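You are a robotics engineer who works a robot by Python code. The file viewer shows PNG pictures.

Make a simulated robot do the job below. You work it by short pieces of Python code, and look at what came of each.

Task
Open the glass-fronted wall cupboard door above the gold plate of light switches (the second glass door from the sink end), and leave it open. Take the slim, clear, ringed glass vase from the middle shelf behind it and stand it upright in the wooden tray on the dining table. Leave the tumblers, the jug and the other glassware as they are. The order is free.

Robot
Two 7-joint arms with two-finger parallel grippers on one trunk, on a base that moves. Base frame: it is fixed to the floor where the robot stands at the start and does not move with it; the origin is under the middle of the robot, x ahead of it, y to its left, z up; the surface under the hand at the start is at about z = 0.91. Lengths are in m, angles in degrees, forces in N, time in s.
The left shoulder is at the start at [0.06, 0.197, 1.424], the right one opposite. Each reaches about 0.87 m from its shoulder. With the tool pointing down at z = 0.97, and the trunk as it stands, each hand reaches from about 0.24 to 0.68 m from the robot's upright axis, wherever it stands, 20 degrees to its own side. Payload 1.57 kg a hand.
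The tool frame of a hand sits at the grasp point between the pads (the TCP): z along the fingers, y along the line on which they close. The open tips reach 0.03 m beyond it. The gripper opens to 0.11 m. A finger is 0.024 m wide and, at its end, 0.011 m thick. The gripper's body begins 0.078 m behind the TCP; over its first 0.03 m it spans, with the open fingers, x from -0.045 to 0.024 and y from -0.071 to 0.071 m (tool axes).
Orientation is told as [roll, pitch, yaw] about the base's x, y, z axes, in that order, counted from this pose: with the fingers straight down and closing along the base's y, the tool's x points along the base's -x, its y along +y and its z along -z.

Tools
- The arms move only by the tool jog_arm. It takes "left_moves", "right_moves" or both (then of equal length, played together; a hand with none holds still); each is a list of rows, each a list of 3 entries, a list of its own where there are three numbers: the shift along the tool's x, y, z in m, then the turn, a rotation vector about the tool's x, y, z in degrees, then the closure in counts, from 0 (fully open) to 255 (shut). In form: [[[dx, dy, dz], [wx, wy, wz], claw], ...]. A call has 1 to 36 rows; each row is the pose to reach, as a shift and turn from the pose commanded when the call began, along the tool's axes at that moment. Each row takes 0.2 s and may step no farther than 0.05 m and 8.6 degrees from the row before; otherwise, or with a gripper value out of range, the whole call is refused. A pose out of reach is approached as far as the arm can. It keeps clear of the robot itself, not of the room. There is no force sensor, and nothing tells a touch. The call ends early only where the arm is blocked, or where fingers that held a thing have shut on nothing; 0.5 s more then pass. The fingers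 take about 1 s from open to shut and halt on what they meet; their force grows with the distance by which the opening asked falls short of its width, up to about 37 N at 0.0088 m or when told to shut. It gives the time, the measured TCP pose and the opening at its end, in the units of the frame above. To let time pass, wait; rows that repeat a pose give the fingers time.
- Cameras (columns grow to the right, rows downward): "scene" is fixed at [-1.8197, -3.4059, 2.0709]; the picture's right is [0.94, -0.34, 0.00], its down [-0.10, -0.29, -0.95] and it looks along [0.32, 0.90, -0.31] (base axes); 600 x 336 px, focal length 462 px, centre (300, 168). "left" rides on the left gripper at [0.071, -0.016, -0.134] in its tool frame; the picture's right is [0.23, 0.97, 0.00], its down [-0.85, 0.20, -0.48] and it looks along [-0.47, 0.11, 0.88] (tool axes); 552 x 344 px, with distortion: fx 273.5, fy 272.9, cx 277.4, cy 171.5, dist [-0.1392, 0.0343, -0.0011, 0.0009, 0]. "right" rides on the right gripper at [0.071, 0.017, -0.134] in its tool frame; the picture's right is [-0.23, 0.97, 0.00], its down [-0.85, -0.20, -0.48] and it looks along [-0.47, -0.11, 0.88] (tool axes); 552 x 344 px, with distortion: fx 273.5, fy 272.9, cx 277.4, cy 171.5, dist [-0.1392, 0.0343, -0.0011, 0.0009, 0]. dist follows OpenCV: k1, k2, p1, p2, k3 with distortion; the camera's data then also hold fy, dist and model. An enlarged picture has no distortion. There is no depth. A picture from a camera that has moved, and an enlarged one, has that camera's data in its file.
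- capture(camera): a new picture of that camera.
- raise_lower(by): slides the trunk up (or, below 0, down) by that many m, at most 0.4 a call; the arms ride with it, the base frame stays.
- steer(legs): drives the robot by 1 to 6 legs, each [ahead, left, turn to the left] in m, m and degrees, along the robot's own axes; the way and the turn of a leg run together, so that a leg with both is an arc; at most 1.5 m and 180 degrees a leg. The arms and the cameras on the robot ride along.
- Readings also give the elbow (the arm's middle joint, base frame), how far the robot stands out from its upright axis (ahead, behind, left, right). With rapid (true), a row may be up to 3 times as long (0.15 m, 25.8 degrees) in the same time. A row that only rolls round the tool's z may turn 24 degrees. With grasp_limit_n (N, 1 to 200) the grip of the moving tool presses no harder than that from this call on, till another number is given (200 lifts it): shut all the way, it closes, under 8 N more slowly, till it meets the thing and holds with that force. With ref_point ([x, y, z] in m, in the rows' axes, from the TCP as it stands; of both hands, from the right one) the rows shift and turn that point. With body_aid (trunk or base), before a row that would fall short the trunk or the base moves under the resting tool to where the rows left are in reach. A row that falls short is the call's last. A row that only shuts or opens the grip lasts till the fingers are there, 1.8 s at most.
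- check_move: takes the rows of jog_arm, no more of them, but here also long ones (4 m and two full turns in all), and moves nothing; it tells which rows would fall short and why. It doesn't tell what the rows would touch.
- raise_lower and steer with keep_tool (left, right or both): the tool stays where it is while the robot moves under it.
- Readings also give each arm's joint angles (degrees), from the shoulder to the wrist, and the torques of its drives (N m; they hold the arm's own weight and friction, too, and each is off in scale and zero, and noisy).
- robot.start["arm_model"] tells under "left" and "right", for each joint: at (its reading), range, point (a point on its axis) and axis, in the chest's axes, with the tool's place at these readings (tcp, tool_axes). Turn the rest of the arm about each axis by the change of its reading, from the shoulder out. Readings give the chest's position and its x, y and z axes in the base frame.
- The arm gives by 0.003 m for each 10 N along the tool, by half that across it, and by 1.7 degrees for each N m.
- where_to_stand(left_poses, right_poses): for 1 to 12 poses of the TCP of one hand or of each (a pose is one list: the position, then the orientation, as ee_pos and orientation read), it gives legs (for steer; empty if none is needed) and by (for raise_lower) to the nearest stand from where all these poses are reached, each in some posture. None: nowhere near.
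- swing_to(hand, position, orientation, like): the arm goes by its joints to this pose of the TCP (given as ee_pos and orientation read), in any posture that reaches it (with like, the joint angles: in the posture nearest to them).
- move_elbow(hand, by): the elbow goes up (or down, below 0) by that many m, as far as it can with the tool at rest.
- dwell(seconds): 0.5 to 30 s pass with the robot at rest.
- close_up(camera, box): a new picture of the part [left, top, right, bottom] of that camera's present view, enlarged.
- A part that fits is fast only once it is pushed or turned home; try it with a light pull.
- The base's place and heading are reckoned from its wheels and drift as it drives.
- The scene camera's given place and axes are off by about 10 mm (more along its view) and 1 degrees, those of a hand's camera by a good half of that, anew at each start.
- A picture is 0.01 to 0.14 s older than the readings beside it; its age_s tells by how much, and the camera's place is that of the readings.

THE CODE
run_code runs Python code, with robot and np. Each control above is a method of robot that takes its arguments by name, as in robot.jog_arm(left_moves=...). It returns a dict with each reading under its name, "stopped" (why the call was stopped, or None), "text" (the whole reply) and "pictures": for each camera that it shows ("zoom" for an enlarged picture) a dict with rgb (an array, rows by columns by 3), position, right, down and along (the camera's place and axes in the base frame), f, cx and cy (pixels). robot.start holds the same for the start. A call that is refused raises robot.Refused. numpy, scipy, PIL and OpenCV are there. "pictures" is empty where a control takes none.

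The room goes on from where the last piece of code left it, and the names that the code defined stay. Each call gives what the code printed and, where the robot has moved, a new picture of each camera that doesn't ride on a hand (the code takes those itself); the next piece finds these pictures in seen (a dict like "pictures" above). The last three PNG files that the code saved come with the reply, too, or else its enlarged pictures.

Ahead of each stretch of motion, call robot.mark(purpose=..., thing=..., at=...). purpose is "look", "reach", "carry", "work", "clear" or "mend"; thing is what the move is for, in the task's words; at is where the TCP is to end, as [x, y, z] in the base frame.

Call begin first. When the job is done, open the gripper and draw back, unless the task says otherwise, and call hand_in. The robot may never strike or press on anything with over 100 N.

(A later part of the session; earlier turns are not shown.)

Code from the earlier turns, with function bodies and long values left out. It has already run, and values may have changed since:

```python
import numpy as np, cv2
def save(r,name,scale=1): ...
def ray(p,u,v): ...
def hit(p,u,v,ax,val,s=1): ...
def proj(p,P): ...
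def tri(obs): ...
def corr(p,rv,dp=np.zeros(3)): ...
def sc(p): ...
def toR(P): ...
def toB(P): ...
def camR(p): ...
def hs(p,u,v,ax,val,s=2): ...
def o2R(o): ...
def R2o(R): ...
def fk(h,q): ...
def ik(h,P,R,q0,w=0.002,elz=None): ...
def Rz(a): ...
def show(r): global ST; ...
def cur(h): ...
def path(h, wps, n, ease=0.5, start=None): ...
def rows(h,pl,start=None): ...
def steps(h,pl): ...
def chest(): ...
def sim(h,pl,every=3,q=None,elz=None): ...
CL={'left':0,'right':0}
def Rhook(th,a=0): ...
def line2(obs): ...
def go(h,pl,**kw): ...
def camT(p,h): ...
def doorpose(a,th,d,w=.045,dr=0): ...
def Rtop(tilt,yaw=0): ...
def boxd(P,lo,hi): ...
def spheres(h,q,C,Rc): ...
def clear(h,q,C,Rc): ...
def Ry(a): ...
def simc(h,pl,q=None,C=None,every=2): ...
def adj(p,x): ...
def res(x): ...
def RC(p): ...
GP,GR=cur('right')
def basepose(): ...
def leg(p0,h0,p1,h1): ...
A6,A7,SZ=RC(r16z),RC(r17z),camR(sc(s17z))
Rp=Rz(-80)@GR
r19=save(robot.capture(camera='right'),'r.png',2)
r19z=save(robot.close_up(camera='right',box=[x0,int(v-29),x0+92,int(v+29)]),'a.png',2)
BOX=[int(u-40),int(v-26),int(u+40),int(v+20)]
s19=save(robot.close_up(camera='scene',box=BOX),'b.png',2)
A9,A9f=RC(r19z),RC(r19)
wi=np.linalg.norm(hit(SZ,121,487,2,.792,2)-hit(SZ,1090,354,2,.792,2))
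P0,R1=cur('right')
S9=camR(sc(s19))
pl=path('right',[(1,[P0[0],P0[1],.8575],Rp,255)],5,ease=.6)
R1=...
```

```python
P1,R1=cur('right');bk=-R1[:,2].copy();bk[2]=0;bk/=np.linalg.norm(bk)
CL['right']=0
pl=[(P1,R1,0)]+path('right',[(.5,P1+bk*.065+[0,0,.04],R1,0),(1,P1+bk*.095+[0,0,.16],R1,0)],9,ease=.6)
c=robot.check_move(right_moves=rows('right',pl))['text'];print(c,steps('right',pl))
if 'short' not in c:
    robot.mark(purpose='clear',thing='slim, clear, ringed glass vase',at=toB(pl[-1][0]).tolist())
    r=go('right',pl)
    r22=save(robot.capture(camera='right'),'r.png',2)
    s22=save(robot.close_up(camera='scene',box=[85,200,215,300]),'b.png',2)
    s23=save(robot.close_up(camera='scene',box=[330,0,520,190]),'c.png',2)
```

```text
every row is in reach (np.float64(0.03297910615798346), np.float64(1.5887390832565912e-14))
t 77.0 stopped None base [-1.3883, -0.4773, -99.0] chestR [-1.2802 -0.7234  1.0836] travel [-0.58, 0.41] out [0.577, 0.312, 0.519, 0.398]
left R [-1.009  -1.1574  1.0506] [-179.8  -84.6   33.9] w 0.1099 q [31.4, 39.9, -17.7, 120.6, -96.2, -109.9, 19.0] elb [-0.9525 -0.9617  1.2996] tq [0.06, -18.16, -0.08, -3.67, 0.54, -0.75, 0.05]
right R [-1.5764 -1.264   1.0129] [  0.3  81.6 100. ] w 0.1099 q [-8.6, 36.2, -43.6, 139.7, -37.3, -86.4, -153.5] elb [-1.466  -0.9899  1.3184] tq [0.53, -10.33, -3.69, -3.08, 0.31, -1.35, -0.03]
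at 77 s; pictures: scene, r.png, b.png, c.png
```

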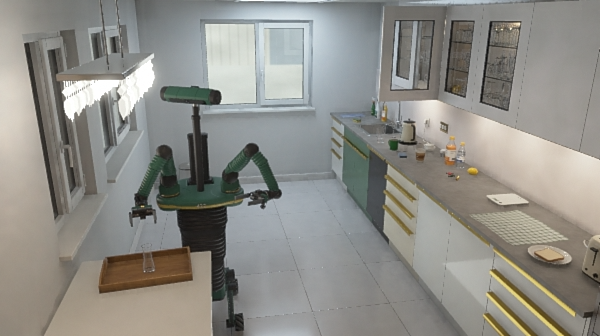

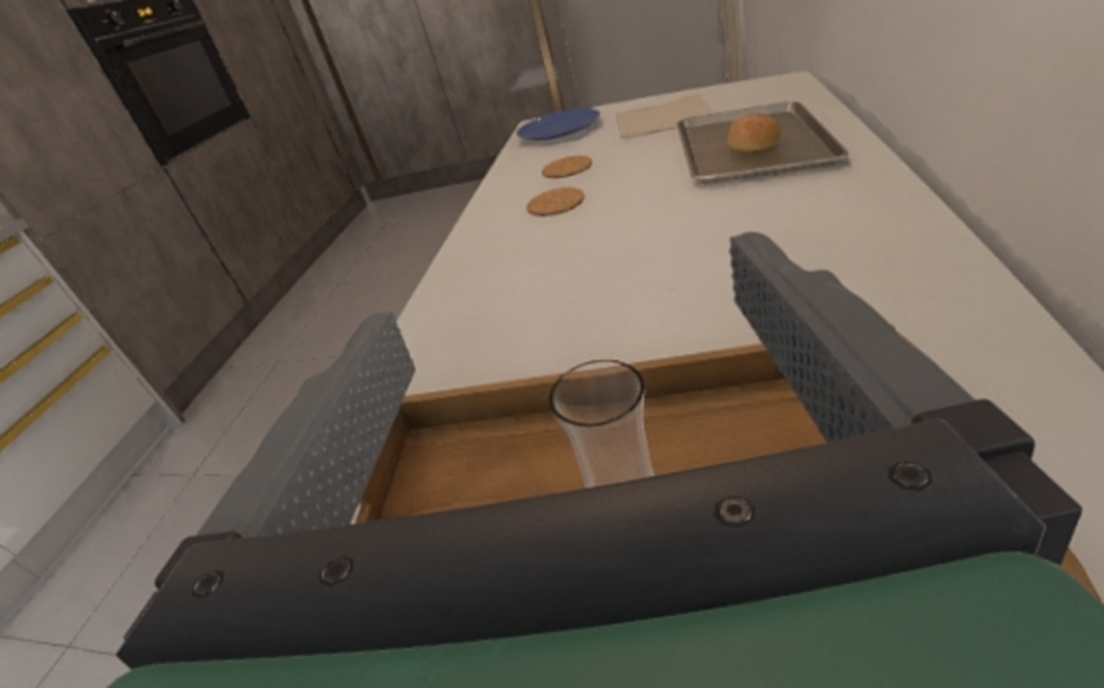

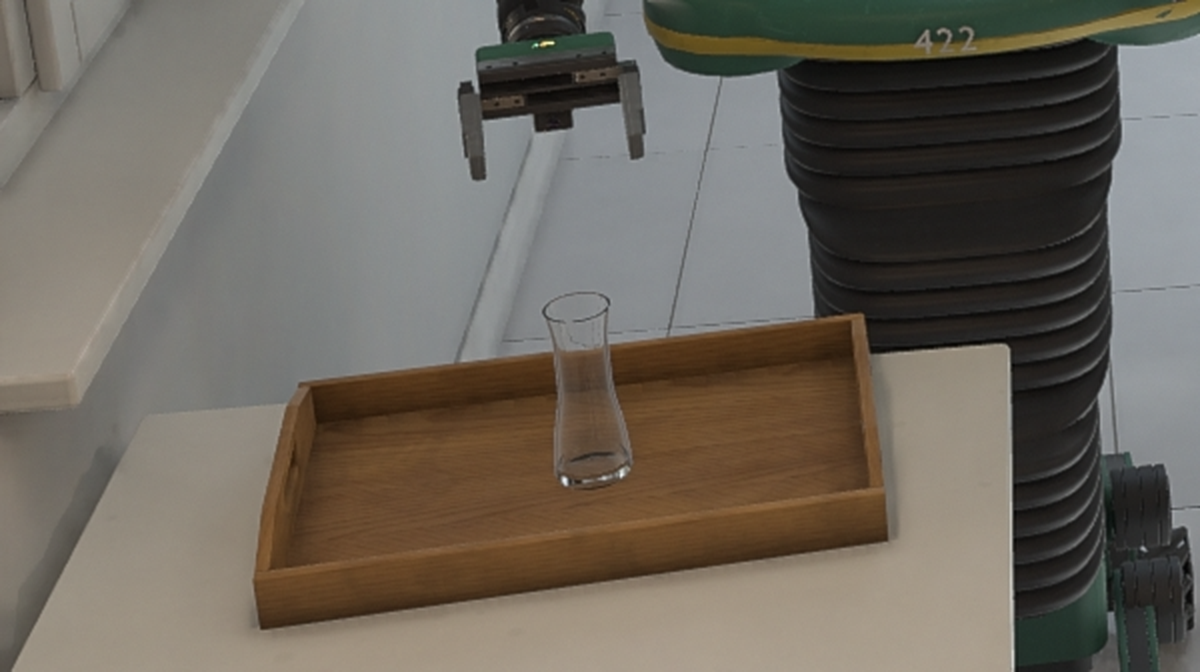

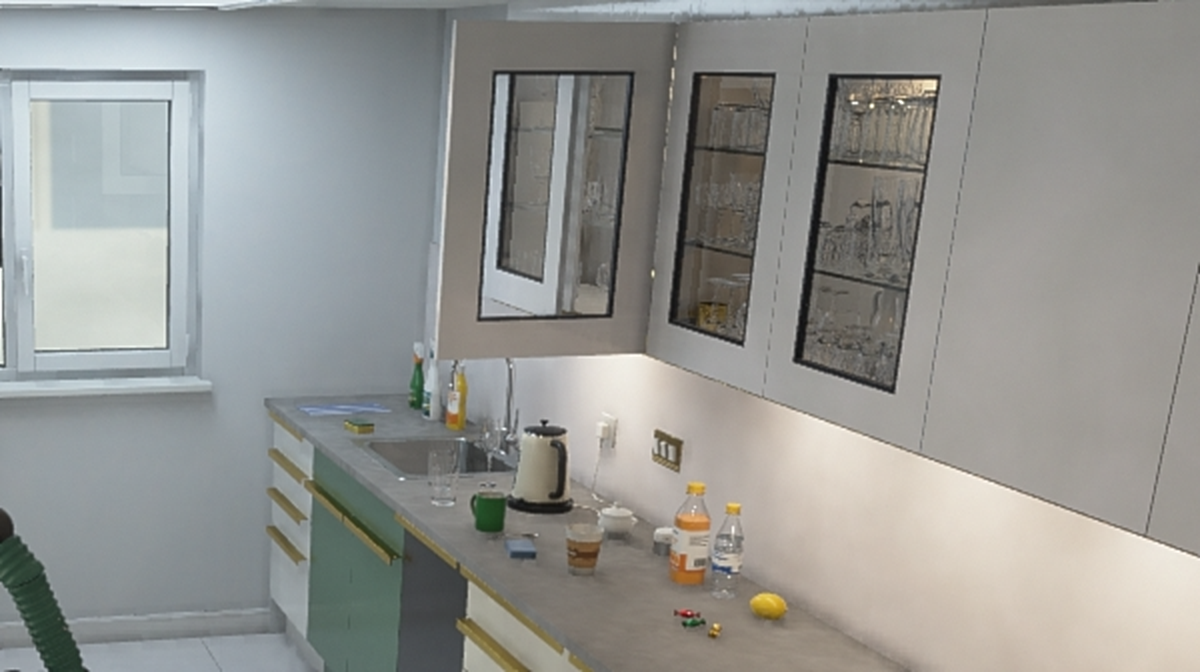

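Request:
hand_in()

```text
Handed in.
```

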